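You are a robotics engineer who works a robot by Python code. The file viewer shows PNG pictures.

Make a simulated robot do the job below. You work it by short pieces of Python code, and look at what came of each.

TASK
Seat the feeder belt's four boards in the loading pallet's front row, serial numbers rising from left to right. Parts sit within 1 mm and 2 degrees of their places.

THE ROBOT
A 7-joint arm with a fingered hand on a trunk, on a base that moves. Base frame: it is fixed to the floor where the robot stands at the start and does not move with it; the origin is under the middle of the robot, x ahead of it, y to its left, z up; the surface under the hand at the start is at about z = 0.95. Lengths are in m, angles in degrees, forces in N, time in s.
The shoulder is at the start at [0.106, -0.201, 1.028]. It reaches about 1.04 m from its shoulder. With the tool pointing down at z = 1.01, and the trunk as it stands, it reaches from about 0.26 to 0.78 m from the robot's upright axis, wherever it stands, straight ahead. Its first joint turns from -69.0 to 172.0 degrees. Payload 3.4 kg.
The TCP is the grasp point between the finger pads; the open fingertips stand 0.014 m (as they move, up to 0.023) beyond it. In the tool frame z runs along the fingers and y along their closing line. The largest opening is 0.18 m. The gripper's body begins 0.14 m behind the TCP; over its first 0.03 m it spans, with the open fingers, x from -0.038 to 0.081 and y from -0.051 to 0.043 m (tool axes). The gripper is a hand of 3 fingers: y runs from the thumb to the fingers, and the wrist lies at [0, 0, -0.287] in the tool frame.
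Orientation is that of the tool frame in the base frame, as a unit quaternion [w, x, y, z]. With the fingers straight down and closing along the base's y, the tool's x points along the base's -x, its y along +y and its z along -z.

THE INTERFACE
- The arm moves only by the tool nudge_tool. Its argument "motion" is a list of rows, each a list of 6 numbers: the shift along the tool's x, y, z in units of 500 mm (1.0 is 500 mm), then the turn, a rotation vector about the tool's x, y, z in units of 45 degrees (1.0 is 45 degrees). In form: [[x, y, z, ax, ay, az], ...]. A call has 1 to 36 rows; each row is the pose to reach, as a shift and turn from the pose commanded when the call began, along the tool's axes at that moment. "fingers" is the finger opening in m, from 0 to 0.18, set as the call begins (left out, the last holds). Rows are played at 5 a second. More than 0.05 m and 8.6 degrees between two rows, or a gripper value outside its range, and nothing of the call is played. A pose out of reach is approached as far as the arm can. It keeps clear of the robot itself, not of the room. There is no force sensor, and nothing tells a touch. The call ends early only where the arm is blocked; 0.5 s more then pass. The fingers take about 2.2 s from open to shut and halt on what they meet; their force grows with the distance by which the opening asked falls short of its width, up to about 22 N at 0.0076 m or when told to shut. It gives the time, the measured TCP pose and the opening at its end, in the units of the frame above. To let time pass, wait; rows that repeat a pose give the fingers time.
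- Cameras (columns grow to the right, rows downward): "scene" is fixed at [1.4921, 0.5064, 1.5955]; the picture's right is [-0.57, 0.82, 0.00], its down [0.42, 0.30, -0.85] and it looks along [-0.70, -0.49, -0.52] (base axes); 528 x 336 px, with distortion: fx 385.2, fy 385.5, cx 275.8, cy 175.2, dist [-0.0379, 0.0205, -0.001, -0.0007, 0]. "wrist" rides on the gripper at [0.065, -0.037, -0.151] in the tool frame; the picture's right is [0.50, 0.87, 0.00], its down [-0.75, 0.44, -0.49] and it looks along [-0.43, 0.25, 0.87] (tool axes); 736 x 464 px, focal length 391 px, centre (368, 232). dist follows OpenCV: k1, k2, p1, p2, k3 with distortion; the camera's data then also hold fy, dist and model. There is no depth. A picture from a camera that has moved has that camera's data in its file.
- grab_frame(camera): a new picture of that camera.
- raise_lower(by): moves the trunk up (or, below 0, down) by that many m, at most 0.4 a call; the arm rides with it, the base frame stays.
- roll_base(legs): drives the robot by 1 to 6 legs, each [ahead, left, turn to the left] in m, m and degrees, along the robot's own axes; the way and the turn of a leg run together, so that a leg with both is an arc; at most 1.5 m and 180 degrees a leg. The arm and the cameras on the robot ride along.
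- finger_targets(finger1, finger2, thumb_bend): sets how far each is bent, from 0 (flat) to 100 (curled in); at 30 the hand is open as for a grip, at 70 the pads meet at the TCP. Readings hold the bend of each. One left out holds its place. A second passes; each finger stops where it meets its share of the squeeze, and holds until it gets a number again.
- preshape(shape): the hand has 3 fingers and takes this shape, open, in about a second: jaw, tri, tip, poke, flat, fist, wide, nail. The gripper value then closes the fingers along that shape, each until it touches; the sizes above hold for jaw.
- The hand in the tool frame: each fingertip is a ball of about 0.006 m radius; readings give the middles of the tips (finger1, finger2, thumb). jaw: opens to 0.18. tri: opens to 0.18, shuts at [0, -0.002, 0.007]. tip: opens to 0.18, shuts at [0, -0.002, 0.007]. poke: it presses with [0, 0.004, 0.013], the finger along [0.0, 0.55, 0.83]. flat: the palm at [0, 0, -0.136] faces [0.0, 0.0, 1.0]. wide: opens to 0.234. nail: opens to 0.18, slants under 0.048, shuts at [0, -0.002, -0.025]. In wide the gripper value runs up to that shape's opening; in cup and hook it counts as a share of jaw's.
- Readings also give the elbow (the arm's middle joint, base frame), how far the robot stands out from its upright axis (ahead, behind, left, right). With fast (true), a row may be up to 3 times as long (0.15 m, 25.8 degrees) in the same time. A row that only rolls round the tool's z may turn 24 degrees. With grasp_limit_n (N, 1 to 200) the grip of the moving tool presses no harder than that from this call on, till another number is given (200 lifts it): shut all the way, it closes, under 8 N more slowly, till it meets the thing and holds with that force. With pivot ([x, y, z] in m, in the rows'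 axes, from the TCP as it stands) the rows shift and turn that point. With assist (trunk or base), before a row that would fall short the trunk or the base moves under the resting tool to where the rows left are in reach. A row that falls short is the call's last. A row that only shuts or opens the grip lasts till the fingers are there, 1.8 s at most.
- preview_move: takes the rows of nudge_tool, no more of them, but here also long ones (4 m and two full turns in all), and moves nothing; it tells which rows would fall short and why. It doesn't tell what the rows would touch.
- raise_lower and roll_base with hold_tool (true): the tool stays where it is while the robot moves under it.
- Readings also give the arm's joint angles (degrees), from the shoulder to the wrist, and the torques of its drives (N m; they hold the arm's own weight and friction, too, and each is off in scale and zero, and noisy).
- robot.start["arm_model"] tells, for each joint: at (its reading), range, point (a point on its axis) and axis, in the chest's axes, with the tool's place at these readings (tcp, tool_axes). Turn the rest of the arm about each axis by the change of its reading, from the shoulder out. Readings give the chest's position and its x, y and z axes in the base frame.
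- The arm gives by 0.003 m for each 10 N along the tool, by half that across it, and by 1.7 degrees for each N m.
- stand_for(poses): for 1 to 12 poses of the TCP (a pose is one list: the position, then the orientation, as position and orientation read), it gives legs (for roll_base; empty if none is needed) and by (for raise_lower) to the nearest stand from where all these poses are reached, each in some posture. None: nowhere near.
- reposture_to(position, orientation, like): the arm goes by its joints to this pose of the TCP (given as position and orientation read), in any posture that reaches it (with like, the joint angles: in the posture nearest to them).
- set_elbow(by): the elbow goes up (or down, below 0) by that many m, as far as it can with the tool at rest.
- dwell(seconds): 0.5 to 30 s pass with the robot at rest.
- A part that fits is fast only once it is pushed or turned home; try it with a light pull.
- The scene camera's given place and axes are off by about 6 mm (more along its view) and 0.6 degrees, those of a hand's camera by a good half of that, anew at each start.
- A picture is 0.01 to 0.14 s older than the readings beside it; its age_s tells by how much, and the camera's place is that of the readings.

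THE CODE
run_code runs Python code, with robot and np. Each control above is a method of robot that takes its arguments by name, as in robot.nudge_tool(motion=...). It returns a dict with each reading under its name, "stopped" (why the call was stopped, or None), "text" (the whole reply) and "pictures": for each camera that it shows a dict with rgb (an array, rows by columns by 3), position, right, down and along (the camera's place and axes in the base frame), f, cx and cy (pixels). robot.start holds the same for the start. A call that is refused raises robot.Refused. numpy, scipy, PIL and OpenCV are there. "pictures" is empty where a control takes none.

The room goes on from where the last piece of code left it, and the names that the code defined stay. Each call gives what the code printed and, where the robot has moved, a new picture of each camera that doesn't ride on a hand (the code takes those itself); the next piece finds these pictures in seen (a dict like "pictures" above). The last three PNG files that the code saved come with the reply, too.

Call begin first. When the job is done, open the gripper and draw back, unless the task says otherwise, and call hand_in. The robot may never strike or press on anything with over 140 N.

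Request:
begin()

```text
The code runs in /workdir/runs/start0.
t: 0.0
position: [0.5232, -0.0341, 1.2278]
orientation: [-0.001, 0.0, 1.0, 0.001]
opening: 0.1799
shape: jaw
bend: [30.0, 30.0, 30.0]
fingertips: [[0.0831, 0.0479, 0.0072], [-0.083, 0.0485, 0.007], [0.0004, -0.0964, 0.0068]]
joint angles: [165.4, 14.9, -114.7, 57.5, -39.0, 115.1, 131.7]
joint torques: [17.54, 0.74, 4.55, -5.29, 0.58, -0.17, 0.01]
elbow: [0.3169, -0.2715, 1.3479]
trunk travel left (down, up): [-0.14, 0.403]
robot x, y, heading: [-0.0036, 0.0024, 0.1]
stands out: [0.625, 0.256, 0.239, 0.361]
chest position: [0.0926, -0.0032, 1.0333]
chest axes: [[0.9555, 0.0008, -0.2951], [0.0, 1.0, 0.0027], [0.2951, -0.0026, 0.9555]]
at 0 s; pictures: scene
```

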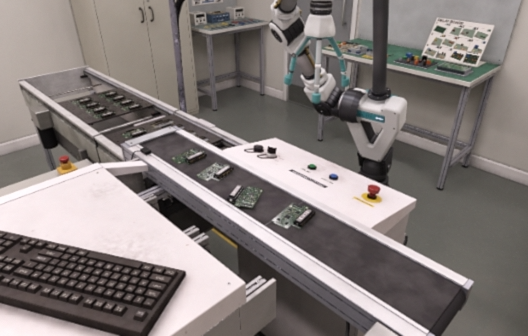

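```python
from PIL import Image
import cv2
print({k:v for k,v in robot.start.items() if k not in ('pictures',)})
r=robot.grab_frame(camera='wrist')
p=r['pictures']['wrist']
print({k:v for k,v in p.items() if k!='rgb'})
Image.fromarray(p['rgb']).save('w.png')
s=robot.start['pictures']['scene']
print({k:v for k,v in s.items() if k!='rgb'})
Image.fromarray(s['rgb']).resize((1584,1008),Image.LANCZOS).save('s.png')
```

```text
{'stopped': None, 'text': 't: 0.0\nposition: [0.5232, -0.0341, 1.2278]\norientation: [-0.001, 0.0, 1.0, 0.001]\nopening: 0.1799\nshape: jaw\nbend: [30.0, 30.0, 30.0]\nfingertips: [[0.0831, 0.0479, 0.0072], [-0.083, 0.0485, 0.007], [0.0004, -0.0964, 0.0068]]\njoint angles: [165.4, 14.9, -114.7, 57.5, -39.0, 115.1, 131.7]\njoint torques: [17.54, 0.74, 4.55, -5.29, 0.58, -0.17, 0.01]\nelbow: [0.3169, -0.2715, 1.3479]\ntrunk travel left (down, up): [-0.14, 0.403]\nrobot x, y, heading: [-0.0036, 0.0024, 0.1]\nstands out: [0.625, 0.256, 0.239, 0.361]\nchest position: [0.0926, -0.0032, 1.0333]\nchest axes: [[0.9555, 0.0008, -0.2951], [0.0, 1.0, 0.0027], [0.2951, -0.0026, 0.9555]]', 't': 0.0, 'position': [0.5232, -0.0341, 1.2278], 'orientation': [-0.001, 0.0, 1.0, 0.001], 'opening': 0.1799, 'shape': 'jaw', 'bend': [30.0, 30.0, 30.0], 'fingertips': [[0.0831, 0.0479, 0.0072], [-0.083, 0.0485, 0.007], [0.0004, -0.0964, 0.0068]], 'joint angles': [165.4, 14.9, -114.7, 57.5, -39.0, 115.1, 131.7], 'joint torques': [17.54, 0.74, 4.55, -5.29, 0.58, -0.17, 0.01], 'elbow': [0.3169, -0.2715, 1.3479], 'trunk travel left (down, up)': [-0.14, 0.403], 'robot x, y, heading': [-0.0036, 0.0024, 0.1], 'stands out': [0.625, 0.256, 0.239, 0.361], 'chest position': [0.0926, -0.0032, 1.0333], 'chest axes': [[0.9555, 0.0008, -0.2951], [0.0, 1.0, 0.0027], [0.2951, -0.0026, 0.9555]], 'arm_model':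 {'at': [165.44, 14.92, -114.73, 57.55, -38.96, 115.14, 131.66], 'range': [[-66.0, 170.0], [-23.0, 147.0], [-147.0, 147.0], [2.0, 144.0], [-164.0, 164.0], [-115.0, 115.0], [-172.0, 172.0]], 'point': [[0.0152, -0.1232, -0.0001], [0.0151, -0.1982, 0.0001], [0.0427, -0.2276, 0.1083], [0.1218, -0.2682, 0.3646], [0.1793, -0.2216, 0.4566], [0.2628, -0.0262, 0.5894], [0.2792, -0.0265, 0.5369]], 'axis': [[-0.0008, -1.0, 0.0026], [0.969, -0.0014, -0.247], [0.2385, -0.2552, 0.937], [-0.8532, 0.4059, 0.3277], [0.5195, 0.6036, 0.6048], [-0.6334, 0.7471, -0.2015], [0.2985, -0.0044, -0.9544]], 'slides': [False, False, False, False, False, False, False], 'tcp': [0.3485, -0.0275, 0.3152], 'tool_axes': [[-0.9544, 0.0001, -0.2985], [0.0014, 1.0, -0.0042], [0.2985, -0.0044, -0.9544]]}}
{'position': array([ 0.4571, -0.0726,  1.3792]), 'right': array([-0.499 ,  0.8666,  0.0012]), 'down': array([0.7543, 0.4336, 0.4928]), 'along': array([ 0.4265,  0.2468, -0.8702]), 'f': 390.9, 'cx': 368.0, 'cy': 232.0, 'age_s': 0.097}
{'position': array([1.4921, 0.5064, 1.5955]), 'right': array([-0.5744,  0.8186,  0.    ]), 'down': array([ 0.4246,  0.2979, -0.855 ]), 'along': array([-0.6998, -0.4911, -0.5187]), 'f': 385.2, 'cx': 275.8, 'cy': 175.2, 'fy': 385.5, 'dist': array([-0.0379,  0.0205, -0.001 , -0.0007,  0.    ]), 'model': 'radial', 'age_s': 0.073}
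at 0 s; pictures: w.png, s.png
```

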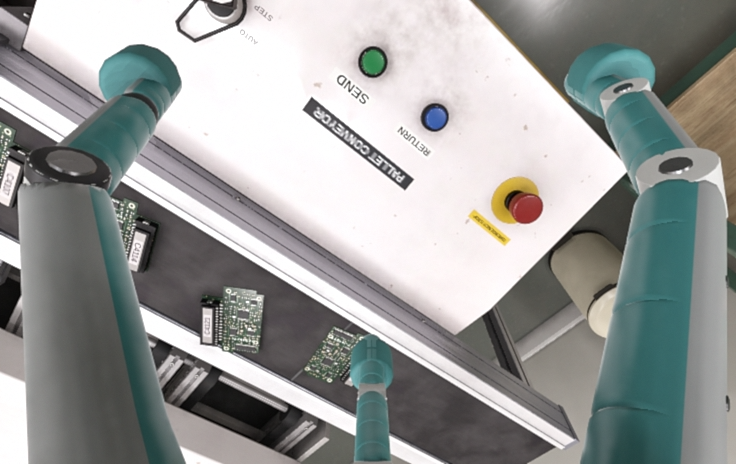

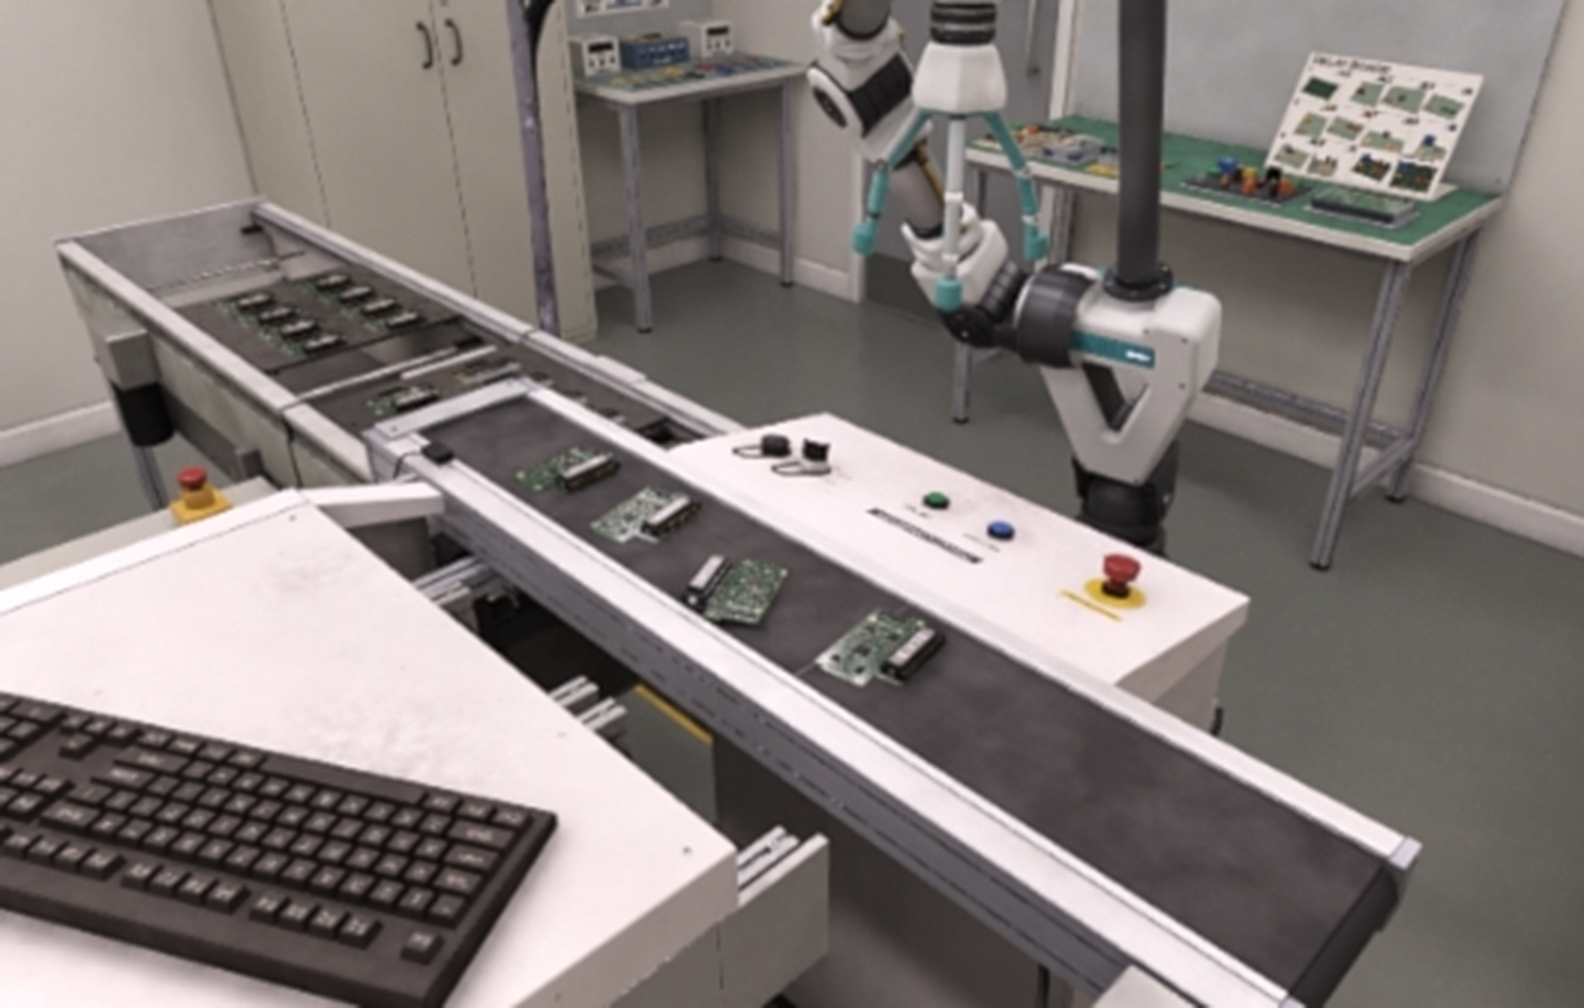

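```python
from scipy.spatial.transform import Rotation as Rot
import pickle
def q2R(q): return Rot.from_quat([q[1],q[2],q[3],q[0]]).as_matrix()
def R2q(R):
    q=Rot.from_matrix(R).as_quat(); return [q[3],q[0],q[1],q[2]]
def ray(p,u,v):
    if 'dist' in p:
        K=np.array([[p['f'],0,p['cx']],[0,p.get('fy',p['f']),p['cy']],[0,0,1]])
        x,y=cv2.undistortPoints(np.array([[[u,v]]],float),K,np.array(p['dist']))[0,0]
    else:
        x=(u-p['cx'])/p['f'];y=(v-p['cy'])/p['f']
    d=np.array(p['along'])+x*np.array(p['right'])+y*np.array(p['down'])
    return np.array(p['position']),d/np.linalg.norm(d)
def onz(p,u,v,z):
    o,d=ray(p,u,v); return o+d*(z-o[2])/d[2]
def proj(p,X):
    X=np.atleast_2d(X)-p['position']
    x=X@p['right']/(X@p['along']);y=X@p['down']/(X@p['along'])
    if 'dist' in p:
        k=p['dist'];r2=x*x+y*y;c=1+k[0]*r2+k[1]*r2*r2
        x,y=x*c+2*k[2]*x*y+k[3]*(r2+2*x*x),y*c+k[2]*(r2+2*y*y)+2*k[3]*x*y
    return np.stack([p['cx']+p['f']*x,p['cy']+p.get('fy',p['f'])*y],-1)
def tri(obs):
    A=np.zeros((3,3));b=np.zeros(3)
    for p,u,v in obs:
        o,d=ray(p,u,v);M=np.eye(3)-np.outer(d,d);A+=M;b+=M@o
    X=np.linalg.solve(A,b)
    return X,[np.round(proj(p,X)[0]-[u,v],1) for p,u,v in obs]
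np.set_printoptions(precision=4,suppress=True,linewidth=160)
w0=p
print('green',tri([(s,935/3,498/3),(w0,372,61)]))
print('blue',tri([(s,1000/3,528/3),(w0,435,117)]))
print('board3 label',tri([(s,708/3,575/3),(w0,208,327)]))
print('belt end corner',tri([(s,1410/3,845/3),(w0,572,440)]))
for n,(u,v) in dict(b1=(565,470),b2=(645,515),b3=(740,590),b4=(880,650),beltend=(530,385),beltend2=(375,432),pal=(405,400),pal2=(490,372),pal3=(650,430),palfar=(310,310),pole=(548,330)).items():
    print(n,[onz(s,u/3,v/3,z) for z in (0.95,0.9)])
```

```text
green (array([ 0.4936, -0.0458,  0.9437]), [array([-0.1,  0. ]), array([0.3, 0. ])])
blue (array([0.5078, 0.0436, 0.9422]), [array([-0.3,  0.1]), array([1., 0.])])
board3 label (array([ 0.8475, -0.075 ,  1.0202]), [array([0.5, 0.3]), array([-1.3,  0.2])])
belt end corner (array([0.8106, 0.5119, 1.001 ]), [array([-1.7,  0.8]), array([2.5, 1. ])])
b1 [array([ 0.6952, -0.4283,  0.95  ]), array([ 0.6334, -0.5007,  0.9   ])]
b2 [array([ 0.7176, -0.2809,  0.95  ]), array([ 0.6576, -0.3419,  0.9   ])]
b3 [array([ 0.771, -0.105,  0.95 ]), array([ 0.7151, -0.1524,  0.9   ])]
b4 [array([0.7731, 0.0607, 0.95  ]), array([0.7175, 0.0262, 0.9   ])]
beltend [array([ 0.5527, -0.6434,  0.95  ]), array([ 0.4799, -0.7325,  0.9   ])]
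beltend2 [array([ 0.7618, -0.6964,  0.95  ]), array([ 0.7052, -0.7896,  0.9   ])]
pal [array([ 0.6802, -0.7435,  0.95  ]), array([ 0.6174, -0.8403,  0.9   ])]
pal2 [array([ 0.5544, -0.7219,  0.95  ]), array([ 0.4818, -0.817 ,  0.9   ])]
pal3 [array([ 0.5603, -0.4179,  0.95  ]), array([ 0.4881, -0.4895,  0.9   ])]
palfar [array([ 0.5546, -1.1431,  0.95  ]), array([ 0.482 , -1.2708,  0.9   ])]
pole [array([ 0.3998, -0.7714,  0.95  ]), array([ 0.3152, -0.8703,  0.9   ])]
at 0 s; pictures: none, as the robot has not moved
```

```python
import time
last=robot.start
PICS={}
def st(r=None):
    r=r or last
    return np.array(r['position']),q2R(r['orientation'])
def show(r=None):
    r=r or last
    print('t',r['t'],'pos',r['position'],'q',r['orientation'],'open',r['opening'],'stop',r['stopped'],'\n  J',r['joint angles'],'elbow',r['elbow'],'base',r['robot x, y, heading'],'trunk',r['trunk travel left (down, up)'])
def rows_to(P,R,step=0.04,astep=7.0,P0=None,R0=None):
    if P0 is None: P0,R0=st()
    d=R0.T@(np.array(P)-P0); rv=Rot.from_matrix(R0.T@R).as_rotvec()
    n=int(max(1,np.ceil(np.linalg.norm(d)/step),np.ceil(np.degrees(np.linalg.norm(rv))/astep)))
    return [list(d*(i/n)/0.5)+list(np.degrees(rv)*(i/n)/45) for i in range(1,n+1)]
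def goto(P,R=None,step=0.04,astep=7.0,**kw):
    global last
    if R is None: R=st()[1]
    while True:
        rows=rows_to(P,R,step,astep)
        r=robot.nudge_tool(motion=rows[:36],**kw); last=r
        if r['stopped'] or len(rows)<=36: break
    if r['stopped']: print('STOPPED',r['stopped'])
    return r
def prev(P,R):
    r=robot.preview_move(motion=rows_to(P,R,0.15,25)); print(r['text'][:700]); return r
def Rdown(yaw=0):
    return Rot.from_euler('z',yaw,degrees=True).as_matrix()@np.diag([-1.,1,-1])
def grab(name,cam='wrist',scale=2):
    r=robot.grab_frame(camera=cam); p=r['pictures'][cam]; p['tcp']=st(); PICS[name]=p
    im=Image.fromarray(p['rgb']); 
    if scale: im.resize((im.width*scale,im.height*scale),Image.LANCZOS).save(name+'.png')
    return p
P,R=st()
print(R.T@(w0['position']-P),R.T@w0['right'],R.T@w0['down'],R.T@w0['along'])
CP=R.T@(w0['position']-P); CR=np.stack([R.T@w0['right'],R.T@w0['down'],R.T@w0['along']],1)
for yaw in (-60,-90,-120,60):
    print(yaw); prev([0.52,-0.25,1.28],Rdown(yaw))
```

```text
[ 0.0664 -0.0382 -0.1513] [0.499  0.8666 0.0015] [-0.7533  0.4346 -0.4934] [-0.4282  0.2451  0.8698]
-60
would fall short: row 1, 2, 3 (row 1: joint 1, 6 at its end (1 is at the shoulder); short by 0.026 m and 7.0 degrees; the last pose is in reach with the trunk moved by 0.05 m; with assist the robot looks for a place from which the rows are in reach)
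fingertips at the last pose, as now bent (base frame): [[0.519, -0.153, 1.275], [0.602, -0.297, 1.275], [0.436, -0.297, 1.275]]
-90
would fall short: row 2, 3, 4 (row 2: joint 1, 6 at its end (1 is at the shoulder); short by 0.055 m and 22.0 degrees; the last pose is in reach with the trunk moved by 0.05 m; with assist the robot looks for a place from which the rows are in reach)
fingertips at the last pose, as now bent (base frame): [[0.567, -0.166, 1.275], [0.567, -0.332, 1.275], [0.423, -0.249, 1.275]]
-120
would fall short: row 2, 3, 4, 5 (row 2: joint 1, 6 at its end (1 is at the shoulder); short by 0.037 m and 20.0 degrees; the last pose is in reach with the trunk moved by 0.05 m; with assist the robot looks for a place from which the rows are in reach)
fingertips at the last pose, as now bent (base frame): [[0.602, -0.201, 1.275], [0.519, -0.345, 1.275], [0.436, -0.201, 1.275]]
60
would fall short: row 1, 2, 3 (row 1: joint 1, 6 at its end (1 is at the shoulder); short by 0.026 m and 7.0 degrees; the last pose is in reach with the trunk moved by 0.05 m; with assist the robot looks for a place from which the rows are in reach)
fingertips at the last pose, as now bent (base frame): [[0.436, -0.297, 1.275], [0.519, -0.153, 1.275], [0.602, -0.297, 1.275]]
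at 0 s; pictures: scene
```

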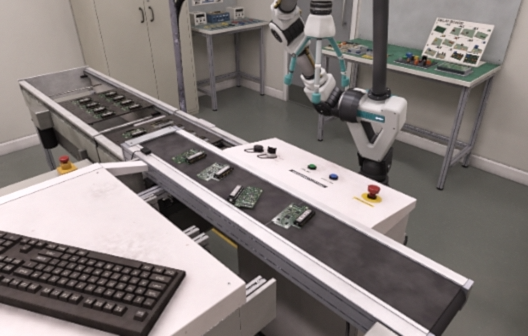

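```python
last=robot.raise_lower(by=0.2); print(last['text'])
for yaw in (-60,-90,-120):
    print(yaw); prev([0.52,-0.2,1.35],Rdown(yaw))
grab('a1',scale=2);
```

```text
t: 3.1
position: [0.5235, -0.0335, 1.4272]
orientation: [0.0, 0.0, 1.0, 0.001]
opening: 0.1799
shape: jaw
bend: [30.0, 30.0, 30.0]
fingertips: [[0.0831, 0.0479, 0.0072], [-0.083, 0.0485, 0.007], [0.0004, -0.0964, 0.0068]]
joint angles: [149.1, 5.5, -132.7, 40.7, -30.6, 114.9, 116.5]
joint torques: [20.24, 1.93, 3.5, -5.62, 0.68, -0.06, 0.06]
elbow: [0.2683, -0.2154, 1.5421]
trunk travel left (down, up): [-0.34, 0.203]
robot x, y, heading: [-0.0037, 0.0024, 0.1]
stands out: [0.617, 0.256, 0.239, 0.303]
chest position: [0.0177, -0.0041, 1.2326]
chest axes: [[0.9989, 0.0001, -0.0464], [0.0, 1.0, 0.0025], [0.0464, -0.0025, 0.9989]]
-60
every row is in reach
fingertips at the last pose, as now bent (base frame): [[0.519, -0.104, 1.345], [0.602, -0.248, 1.346], [0.435, -0.248, 1.346]]
-90
would fall short: row 3, 4 (row 3: joint 3, 7 at its end (1 is at the shoulder); short by 0.007 m and 4.0 degrees; another posture of the arm reaches the last pose; with assist the robot looks for a place from which the rows are in reach)
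fingertips at the last pose, as now bent (base frame): [[0.567, -0.117, 1.345], [0.566, -0.283, 1.346], [0.423, -0.2, 1.345]]
-120
would fall short: row 3, 4, 5 (row 3: joint 3, 7 at its end (1 is at the shoulder); short by 0.013 m and 9.0 degrees; another posture of the arm reaches the last pose; with assist the robot looks for a place from which the rows are in reach)
fingertips at the last pose, as now bent (base frame): [[0.602, -0.152, 1.345], [0.519, -0.296, 1.346], [0.435, -0.152, 1.345]]
at 3 s; pictures: scene, a1.png
```

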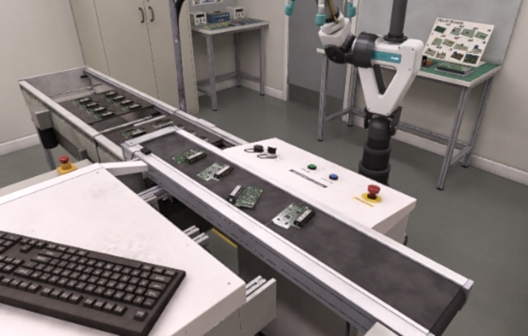

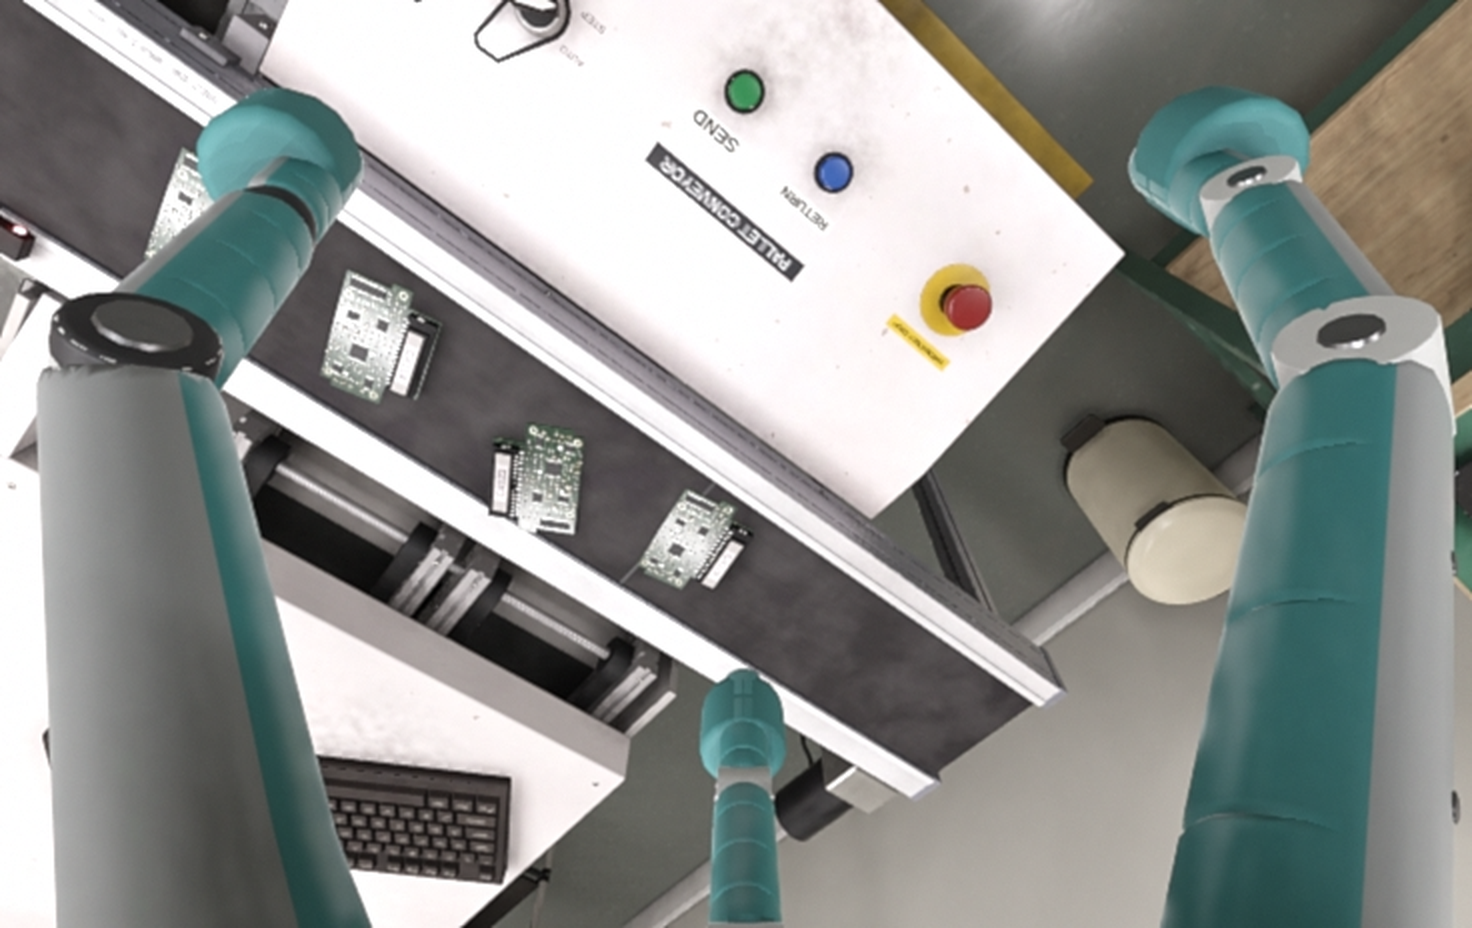

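```python
goto([0.55,-0.33,1.33],Rdown(-70)); show()
grab('a2',scale=2);
```

```text
t 6.5 pos [0.5489, -0.3287, 1.3331] q [0.002, 0.572, 0.82, 0.001] open 0.1799 stop None 
  J [149.9, 36.9, -136.2, 58.1, -51.7, 108.6, 169.0] elbow [0.2244, -0.4141, 1.4908] base [-0.0036, 0.0024, 0.1] trunk [-0.34, 0.203]
at 6 s; pictures: scene, a2.png
```

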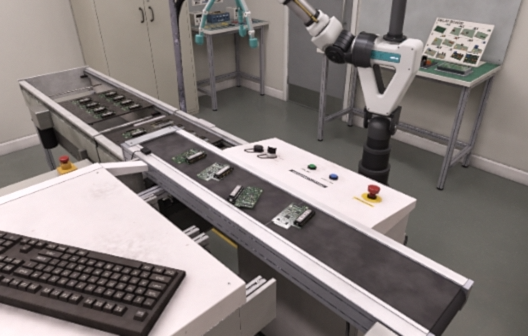

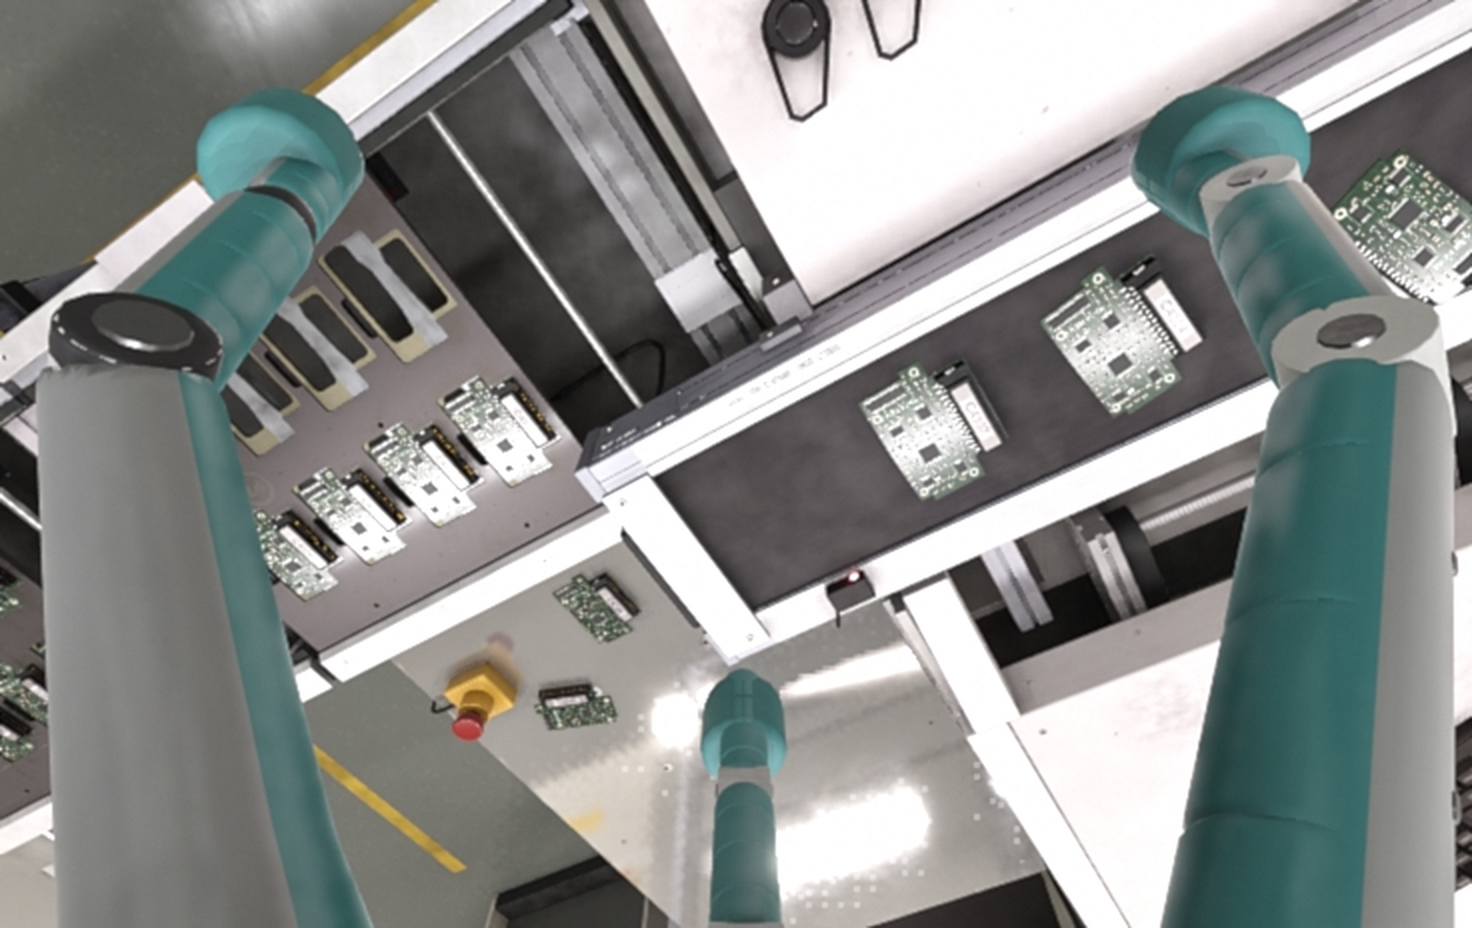

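```python
a1=PICS['a1'];a2=PICS['a2']
print('b2 label',tri([(a1,410/2,362/2),(a2,1175/2,313/2),(s,668/3,510/3)]))
print('estop far',tri([(a2,468/2,724/2),(s,192/3,477/3)]))
print('stop bar corner',tri([(a2,730/2,660/2),(s,375/3,432/3)]))
print('back row 4 label',tri([(a2,293/2,538/2),(s,412/3,397/3)]))
for n,(u,v) in dict(n1=(390,295),n2=(320,345),n3=(255,405),bk1=(495,430),bk2=(420,470),bk3=(350,515),bk4=(290,555),polebase=(20,310),palc=(585,470)).items():
    print(n,[onz(a2,u/2,v/2,z) for z in (0.95,0.9)])
```

```text
b2 label (array([ 0.7826, -0.1759,  1.0218]), [array([-2.2,  1.8]), array([-2.3,  0.7]), array([1.7, 0.4])])
estop far (array([ 0.8561, -1.0082,  0.8234]), [array([-1.1,  3.6]), array([1.6, 1.4])])
stop bar corner (array([ 0.8349, -0.5734,  1.014 ]), [array([-0.3,  1.3]), array([0.5, 0.4])])
back row 4 label (array([ 0.5567, -0.902 ,  0.8591]), [array([-1.5,  4.7]), array([1.8, 1.3])])
n1 [array([ 0.4649, -0.5726,  0.95  ]), array([ 0.4626, -0.6   ,  0.9   ])]
n2 [array([ 0.4557, -0.6413,  0.95  ]), array([ 0.4526, -0.6751,  0.9   ])]
n3 [array([ 0.4531, -0.719 ,  0.95  ]), array([ 0.4496, -0.7602,  0.9   ])]
bk1 [array([ 0.5829, -0.5966,  0.95  ]), array([ 0.5917, -0.6263,  0.9   ])]
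bk2 [array([ 0.5688, -0.6688,  0.95  ]), array([ 0.5762, -0.7053,  0.9   ])]
bk3 [array([ 0.5593, -0.7463,  0.95  ]), array([ 0.5659, -0.79  ,  0.9   ])]
bk4 [array([ 0.5516, -0.8182,  0.95  ]), array([ 0.5574, -0.8686,  0.9   ])]
polebase [array([ 0.3047, -0.7814,  0.95  ]), array([ 0.2873, -0.8284,  0.9   ])]
palc [array([ 0.6522, -0.5691,  0.95  ]), array([ 0.6674, -0.5962,  0.9   ])]
at 6 s; pictures: none, as the robot has not moved
```

```python
last=robot.preshape(shape='wide')
R=Rot.from_rotvec(np.radians([-25,0,0])).as_matrix()@Rot.from_rotvec(np.radians([0,20,0])).as_matrix()@Rdown(-60)
print(R@CR[:,2])
prev([0.5,-0.4,1.33],R)
```

```text
[ 0.1031 -0.6321 -0.768 ]
would fall short: row 1, 2 (row 1: joint 3, 6 at its end (1 is at the shoulder); short by 0.004 m and 2.0 degrees; another posture of the arm reaches the last pose; with assist the robot looks for a place from which the rows are in reach)
fingertips at the last pose, as now bent (base frame): [[0.503, -0.285, 1.286], [0.603, -0.469, 1.331], [0.402, -0.438, 1.398]]
at 7 s; pictures: scene
```

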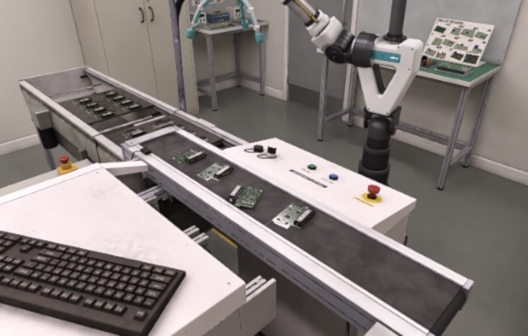

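```python
R=Rot.from_rotvec(np.radians([-32,0,0])).as_matrix()@Rot.from_rotvec(np.radians([0,8,0])).as_matrix()@Rdown(-55)
print(R@CR[:,2])
r=prev([0.47,-0.42,1.33],R)
if 'every row' in r['text']:
    goto([0.47,-0.42,1.33],R); show(); grab('a3')
```

```text
[ 0.321  -0.6677 -0.6718]
every row is in reach
fingertips at the last pose, as now bent (base frame): [[0.46, -0.31, 1.274], [0.582, -0.468, 1.352], [0.37, -0.469, 1.388]]
t 9.1 pos [0.4684, -0.4207, 1.329] q [0.066, 0.46, 0.841, -0.277] open 0.2338 stop None 
  J [160.2, 34.4, -146.7, 75.7, -71.5, 115.2, 155.7] elbow [0.1817, -0.4059, 1.5277] base [-0.0037, 0.0024, 0.1] trunk [-0.34, 0.203]
at 9 s; pictures: scene, a3.png
```

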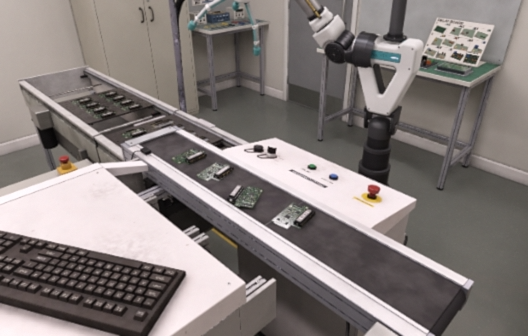

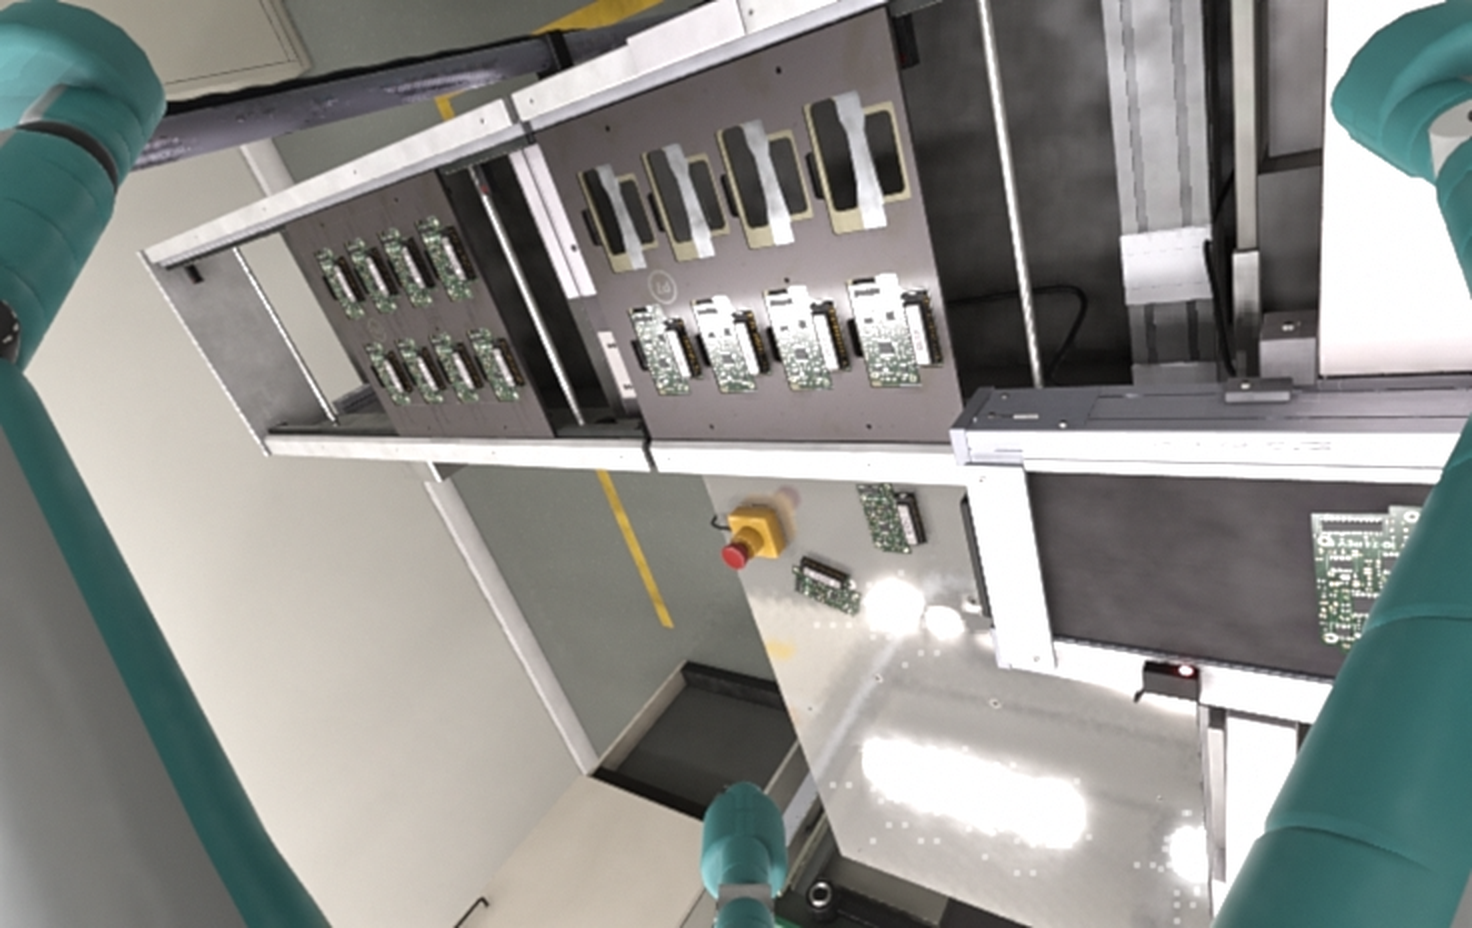

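```python
a3=PICS['a3']
def plane(p,uv1,uv2):
    o,d1=ray(p,*uv1);_,d2=ray(p,*uv2);n=np.cross(d1,d2);n/=np.linalg.norm(n);return n,n@o
n1,c1=plane(a3,(150/2,135/2),(550/2,52/2)); n2,c2=plane(s,(548/3,320/3),(522/3,60/3))
for z in (0.8,1.0,1.2,1.4,1.6):
    print(z,np.linalg.solve(np.array([n1[:2],n2[:2]]),[c1-n1[2]*z,c2-n2[2]*z]))
print('hole',tri([(a3,868/2,427/2),(a2,527/2,525/2)]))
print('hole',tri([(a3,711/2,427/2),(a2,377/2,605/2)]))
print('n1 corner',tri([(a3,836/2,233/2),(a2,405/2,362/2)]))
print('n2 corner',tri([(a3,750/2,248/2),(a2,328/2,410/2)]))
print('n3 corner',tri([(a3,676/2,261/2),(a2,257/2,455/2)]))
print('bar',tri([(a3,1003/2,668/2),(a2,730/2,660/2)]))
for n,(u,v) in dict(n1=(858,160),n2=(762,185),n3=(685,200),n4=(617,218),railf=(530,100),railf2=(750,15),railb=(650,445),railb2=(950,450)).items():
    print(n,[onz(a3,u/2,v/2,z) for z in (0.86,0.9)])
Image.fromarray(a3['rgb'][20:220,270:500]).resize((230*6,200*6),Image.BICUBIC).save('c.png')
```

```text
0.8 [ 0.2274 -0.9723]
1.0 [ 0.2277 -0.9639]
1.2 [ 0.2279 -0.9555]
1.4 [ 0.2282 -0.9471]
1.6 [ 0.2284 -0.9387]
hole (array([ 0.6996, -0.7334,  0.8215]), [array([ 1.2, -0.5]), array([-0.9,  0.9])])
hole (array([ 0.6675, -0.9401,  0.8177]), [array([ 1. , -0.4]), array([-1. ,  0.8])])
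n1 corner (array([ 0.5067, -0.6836,  0.8243]), [array([ 1. , -0.5]), array([-0.8,  0.8])])
n2 corner (array([ 0.4909, -0.7747,  0.828 ]), [array([ 1. , -0.4]), array([-0.9,  0.8])])
n3 corner (array([ 0.4758, -0.869 ,  0.8267]), [array([ 1.2, -0.4]), array([-1.2,  0.9])])
bar (array([ 0.8364, -0.576 ,  1.0106]), [array([ 1.4, -0.5]), array([-0.9,  1.1])])
n1 [array([ 0.4553, -0.6217,  0.86  ]), array([ 0.4532, -0.6004,  0.9   ])]
n2 [array([ 0.442 , -0.7143,  0.86  ]), array([ 0.4408, -0.6867,  0.9   ])]
n3 [array([ 0.4254, -0.7996,  0.86  ]), array([ 0.4253, -0.7662,  0.9   ])]
n4 [array([ 0.4125, -0.8895,  0.86  ]), array([ 0.4133, -0.85  ,  0.9   ])]
railf [array([ 0.2793, -0.9254,  0.86  ]), array([ 0.2891, -0.8835,  0.9   ])]
railf2 [array([ 0.3247, -0.6635,  0.86  ]), array([ 0.3315, -0.6394,  0.9   ])]
railb [array([ 0.6586, -1.0078,  0.86  ]), array([ 0.6427, -0.9603,  0.9   ])]
railb2 [array([ 0.7194, -0.6379,  0.86  ]), array([ 0.6993, -0.6156,  0.9   ])]
at 9 s; pictures: c.png
```

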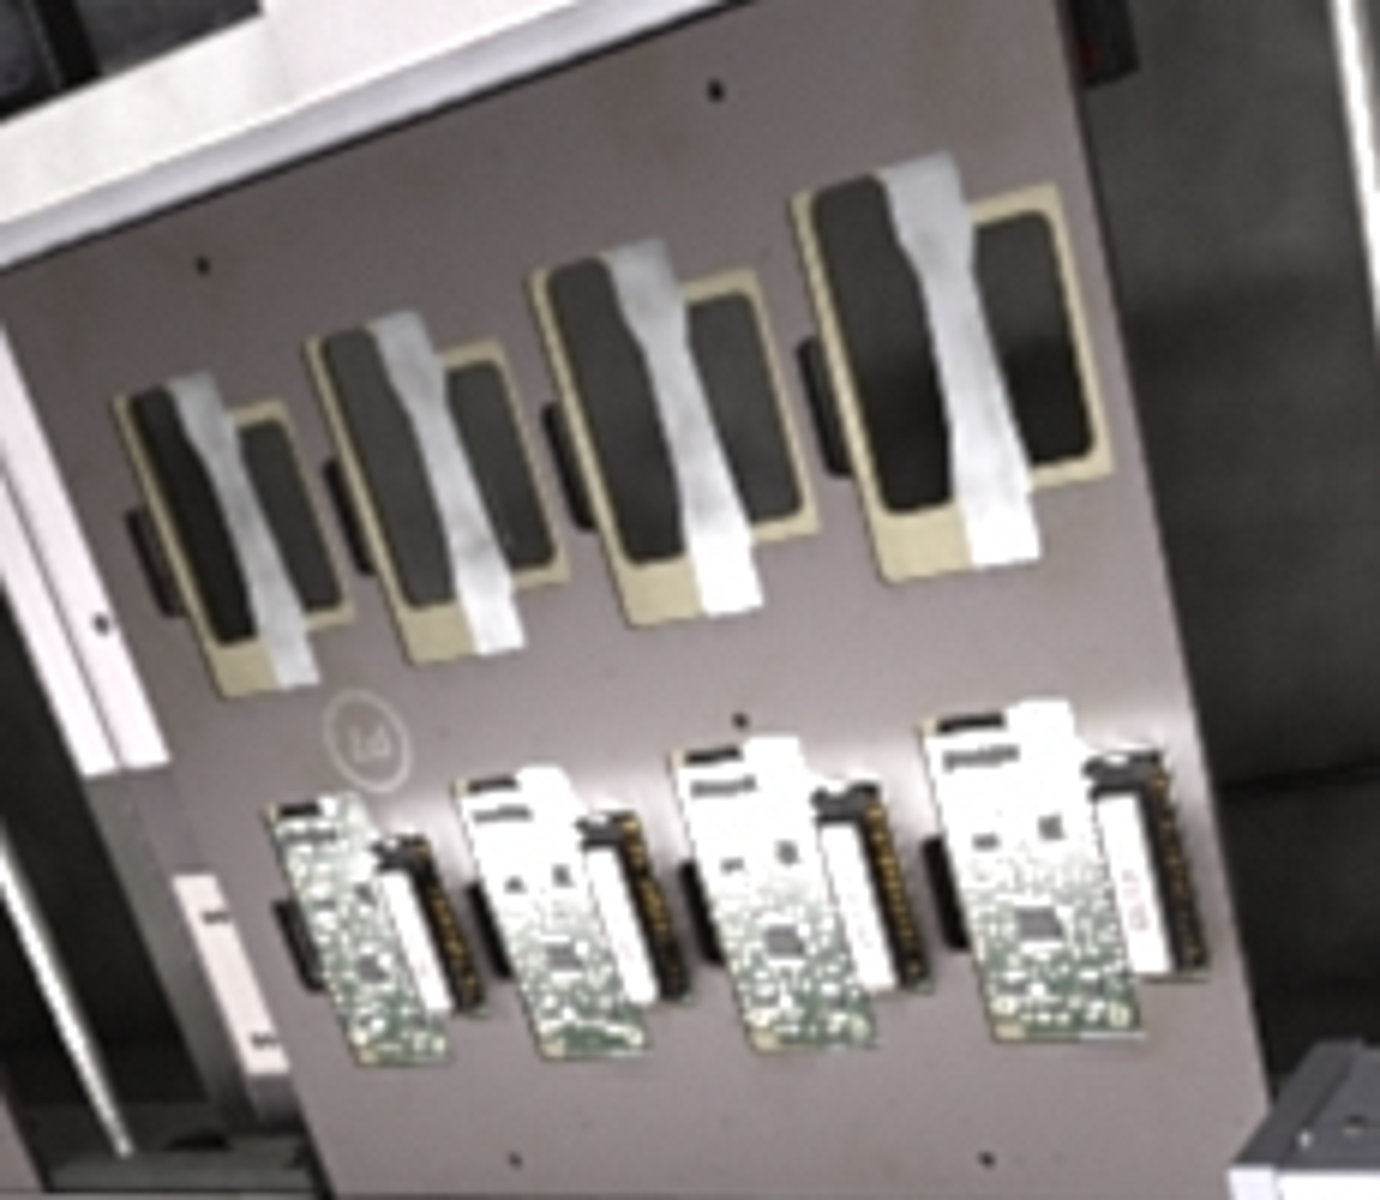

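```python
print(onz(a1,880/2,0,0.935),onz(a1,1125/2,255/2,0.935),onz(a1,872/2,518/2,0.935), onz(a1,262/2,80/2,0.935),onz(s,826/3,413/3,0.935),onz(s,1248/3,600/3,0.935))
print('yellow line',onz(a1,885/2,0,0),onz(a1,1085/2,185/2,0), onz(a2,425/2,0,0),onz(a2,315/2,85/2,0))
for n,(u,v) in dict(b1=(185,205),b2=(375,335),b3=(540,480),b4=(695,540)).items(): print(n,onz(a1,u/2,v/2,1.005))
print(onz(a2,930/2,430/2,1.005),onz(a2,1115/2,338/2,1.005))
def Rcam(az):
    # tool orientation for a camera that looks straight down, its picture-down pointing to azimuth az
    a=np.radians(az); dn=np.array([np.cos(a),np.sin(a),0]); al=np.array([0,0,-1.]); rt=np.cross(dn,al)
    return np.stack([rt,dn,al],1)@CR.T
def tcp_for_cam(C,R): return np.array(C)-R@CP
for az in (0,30,-30):
  R=Rcam(az); print(az,R[:,2]); prev(tcp_for_cam([0.78,-0.2,1.27],R),R)
```

```text
[0.3964 0.0093 0.935 ] [0.4432 0.2876 0.935 ] [0.7596 0.2565 0.935 ] [ 0.6668 -0.3564  0.935 ] [ 0.369 -0.284  0.935] [0.4768 0.3084 0.935 ]
yellow line [0.3019 0.1361 0.    ] [0.3598 0.6489 0.    ] [ 0.1477 -0.6512  0.    ] [ 0.1075 -0.8945  0.    ]
b1 [ 0.7523 -0.3534  1.005 ]
b2 [ 0.7797 -0.2075  1.005 ]
b3 [ 0.8365 -0.0464  1.005 ]
b4 [0.825  0.0976 1.005 ]
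[ 0.7651 -0.3345  1.005 ] [ 0.7852 -0.2063  1.005 ]
0 [-0.4934  0.0015 -0.8698]
would fall short: row 2, 3 (row 2: joint 3, 6 at its end (1 is at the shoulder); short by 0.071 m and 9.0 degrees; no clear posture reaches the last pose from here; it does with the base 0.2 m ahead and 0.0 to the left; with assist the robot looks for a place from which the rows are in reach)
fingertips at the last pose, as now bent (base frame): [[0.724, -0.093, 1.141], [0.886, -0.2, 1.05], [0.723, -0.308, 1.14]]
30 [-0.4281 -0.2454 -0.8698]
would fall short: row 2, 3 (row 2: joint 3, 6 at its end (1 is at the shoulder); short by 0.035 m and 5.0 degrees; no clear posture reaches the last pose from here; it does with the base 0.2 m ahead and 0.0 to the left; with assist the robot looks for a place from which the rows are in reach)
fingertips at the last pose, as now bent (base frame): [[0.678, -0.136, 1.141], [0.871, -0.148, 1.05], [0.785, -0.323, 1.14]]
-30 [-0.4266  0.248  -0.8698]
would fall short: row 2, 3 (row 2: joint 3, 6 at its end (1 is at the shoulder); short by 0.083 m and 9.0 degrees; no clear posture reaches the last pose from here; it does with the base 0.2 m ahead and 0.0 to the left; with assist the robot looks for a place from which the rows are in reach)
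fingertips at the last pose, as now bent (base frame): [[0.786, -0.079, 1.141], [0.872, -0.252, 1.05], [0.677, -0.265, 1.14]]
at 9 s; pictures: scene
```

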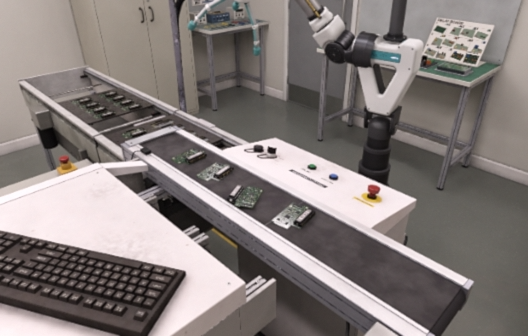

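```python
for P in ([0.73,-0.33,1.09],[0.75,-0.2,1.09],[0.8,-0.05,1.09],[0.79,0.09,1.09]):
    for yaw in (-10,-40):
        print(P,yaw,robot.preview_move(motion=rows_to(P,Rdown(yaw),0.15,25))['text'].split('\n')[0][:300])
```

```text
[0.73, -0.33, 1.09] -10 every row is in reach
[0.73, -0.33, 1.09] -40 every row is in reach
[0.75, -0.2, 1.09] -10 every row is in reach
[0.75, -0.2, 1.09] -40 every row is in reach
[0.8, -0.05, 1.09] -10 would fall short: row 4 (row 4: joint 4 at its end (1 is at the shoulder); short by 0.09 m and 9.0 degrees; no clear posture reaches the last pose from here; it does with the base 0.1 m ahead and 0.0 to the left; it does with the tool turned by [17.0, -25.0, 0.0] degrees about the base axes; with as
[0.8, -0.05, 1.09] -40 would fall short: row 4 (row 4: joint 4 at its end (1 is at the shoulder); short by 0.101 m and 7.0 degrees; no clear posture reaches the last pose from here; it does with the base 0.1 m ahead and 0.0 to the left; it does with the tool turned by [23.0, -19.0, 0.0] degrees about the base axes; with a
[0.79, 0.09, 1.09] -10 would fall short: row 4, 5 (row 4: joint 3 at its end (1 is at the shoulder); short by 0.012 m and 1.0 degrees; no clear posture reaches the last pose from here; it does with the base 0.2 m ahead and 0.0 to the left; it does with the tool turned by [17.0, -25.0, 0.0] degrees about the base axes; wit
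[0.79, 0.09, 1.09] -40 would fall short: row 4, 5 (row 4: joint 3, 4 at its end (1 is at the shoulder); short by 0.023 m and 1.0 degrees; no clear posture reaches the last pose from here; it does with the base 0.2 m ahead and 0.0 to the left; it does with the tool turned by [23.0, -19.0, 0.0] degrees about the base axes;
at 9 s; pictures: scene
```

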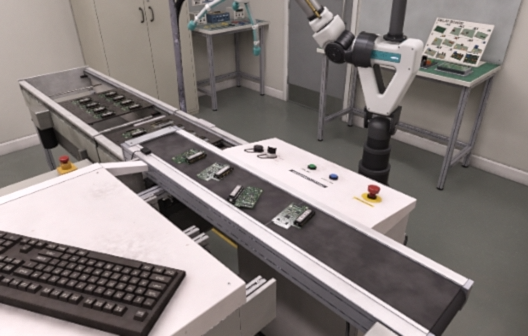

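```python
goto([0.68,-0.33,1.2],Rdown(-30)); 
goto([0.74,-0.335,1.07],Rdown(-30)); show(); grab('b1a')
goto([0.755,-0.205,1.07],Rdown(-30)); show(); grab('b2a')
```

```text
t 13.6 pos [0.7407, -0.3372, 1.0691] q [0.001, 0.26, 0.966, -0.003] open 0.2338 stop None 
  J [110.2, 25.6, -124.8, 25.6, -59.7, 93.2, 116.1] elbow [0.3781, -0.3424, 1.3226] base [-0.0036, 0.0024, 0.1] trunk [-0.34, 0.203]
t 15.0 pos [0.7539, -0.2002, 1.0676] q [0.0, 0.26, 0.966, 0.002] open 0.2338 stop None 
  J [108.6, 15.0, -121.9, 24.7, -58.7, 93.1, 126.3] elbow [0.4009, -0.2726, 1.3206] base [-0.0036, 0.0023, 0.1] trunk [-0.34, 0.203]
at 15 s; pictures: scene, b1a.png, b2a.png
```

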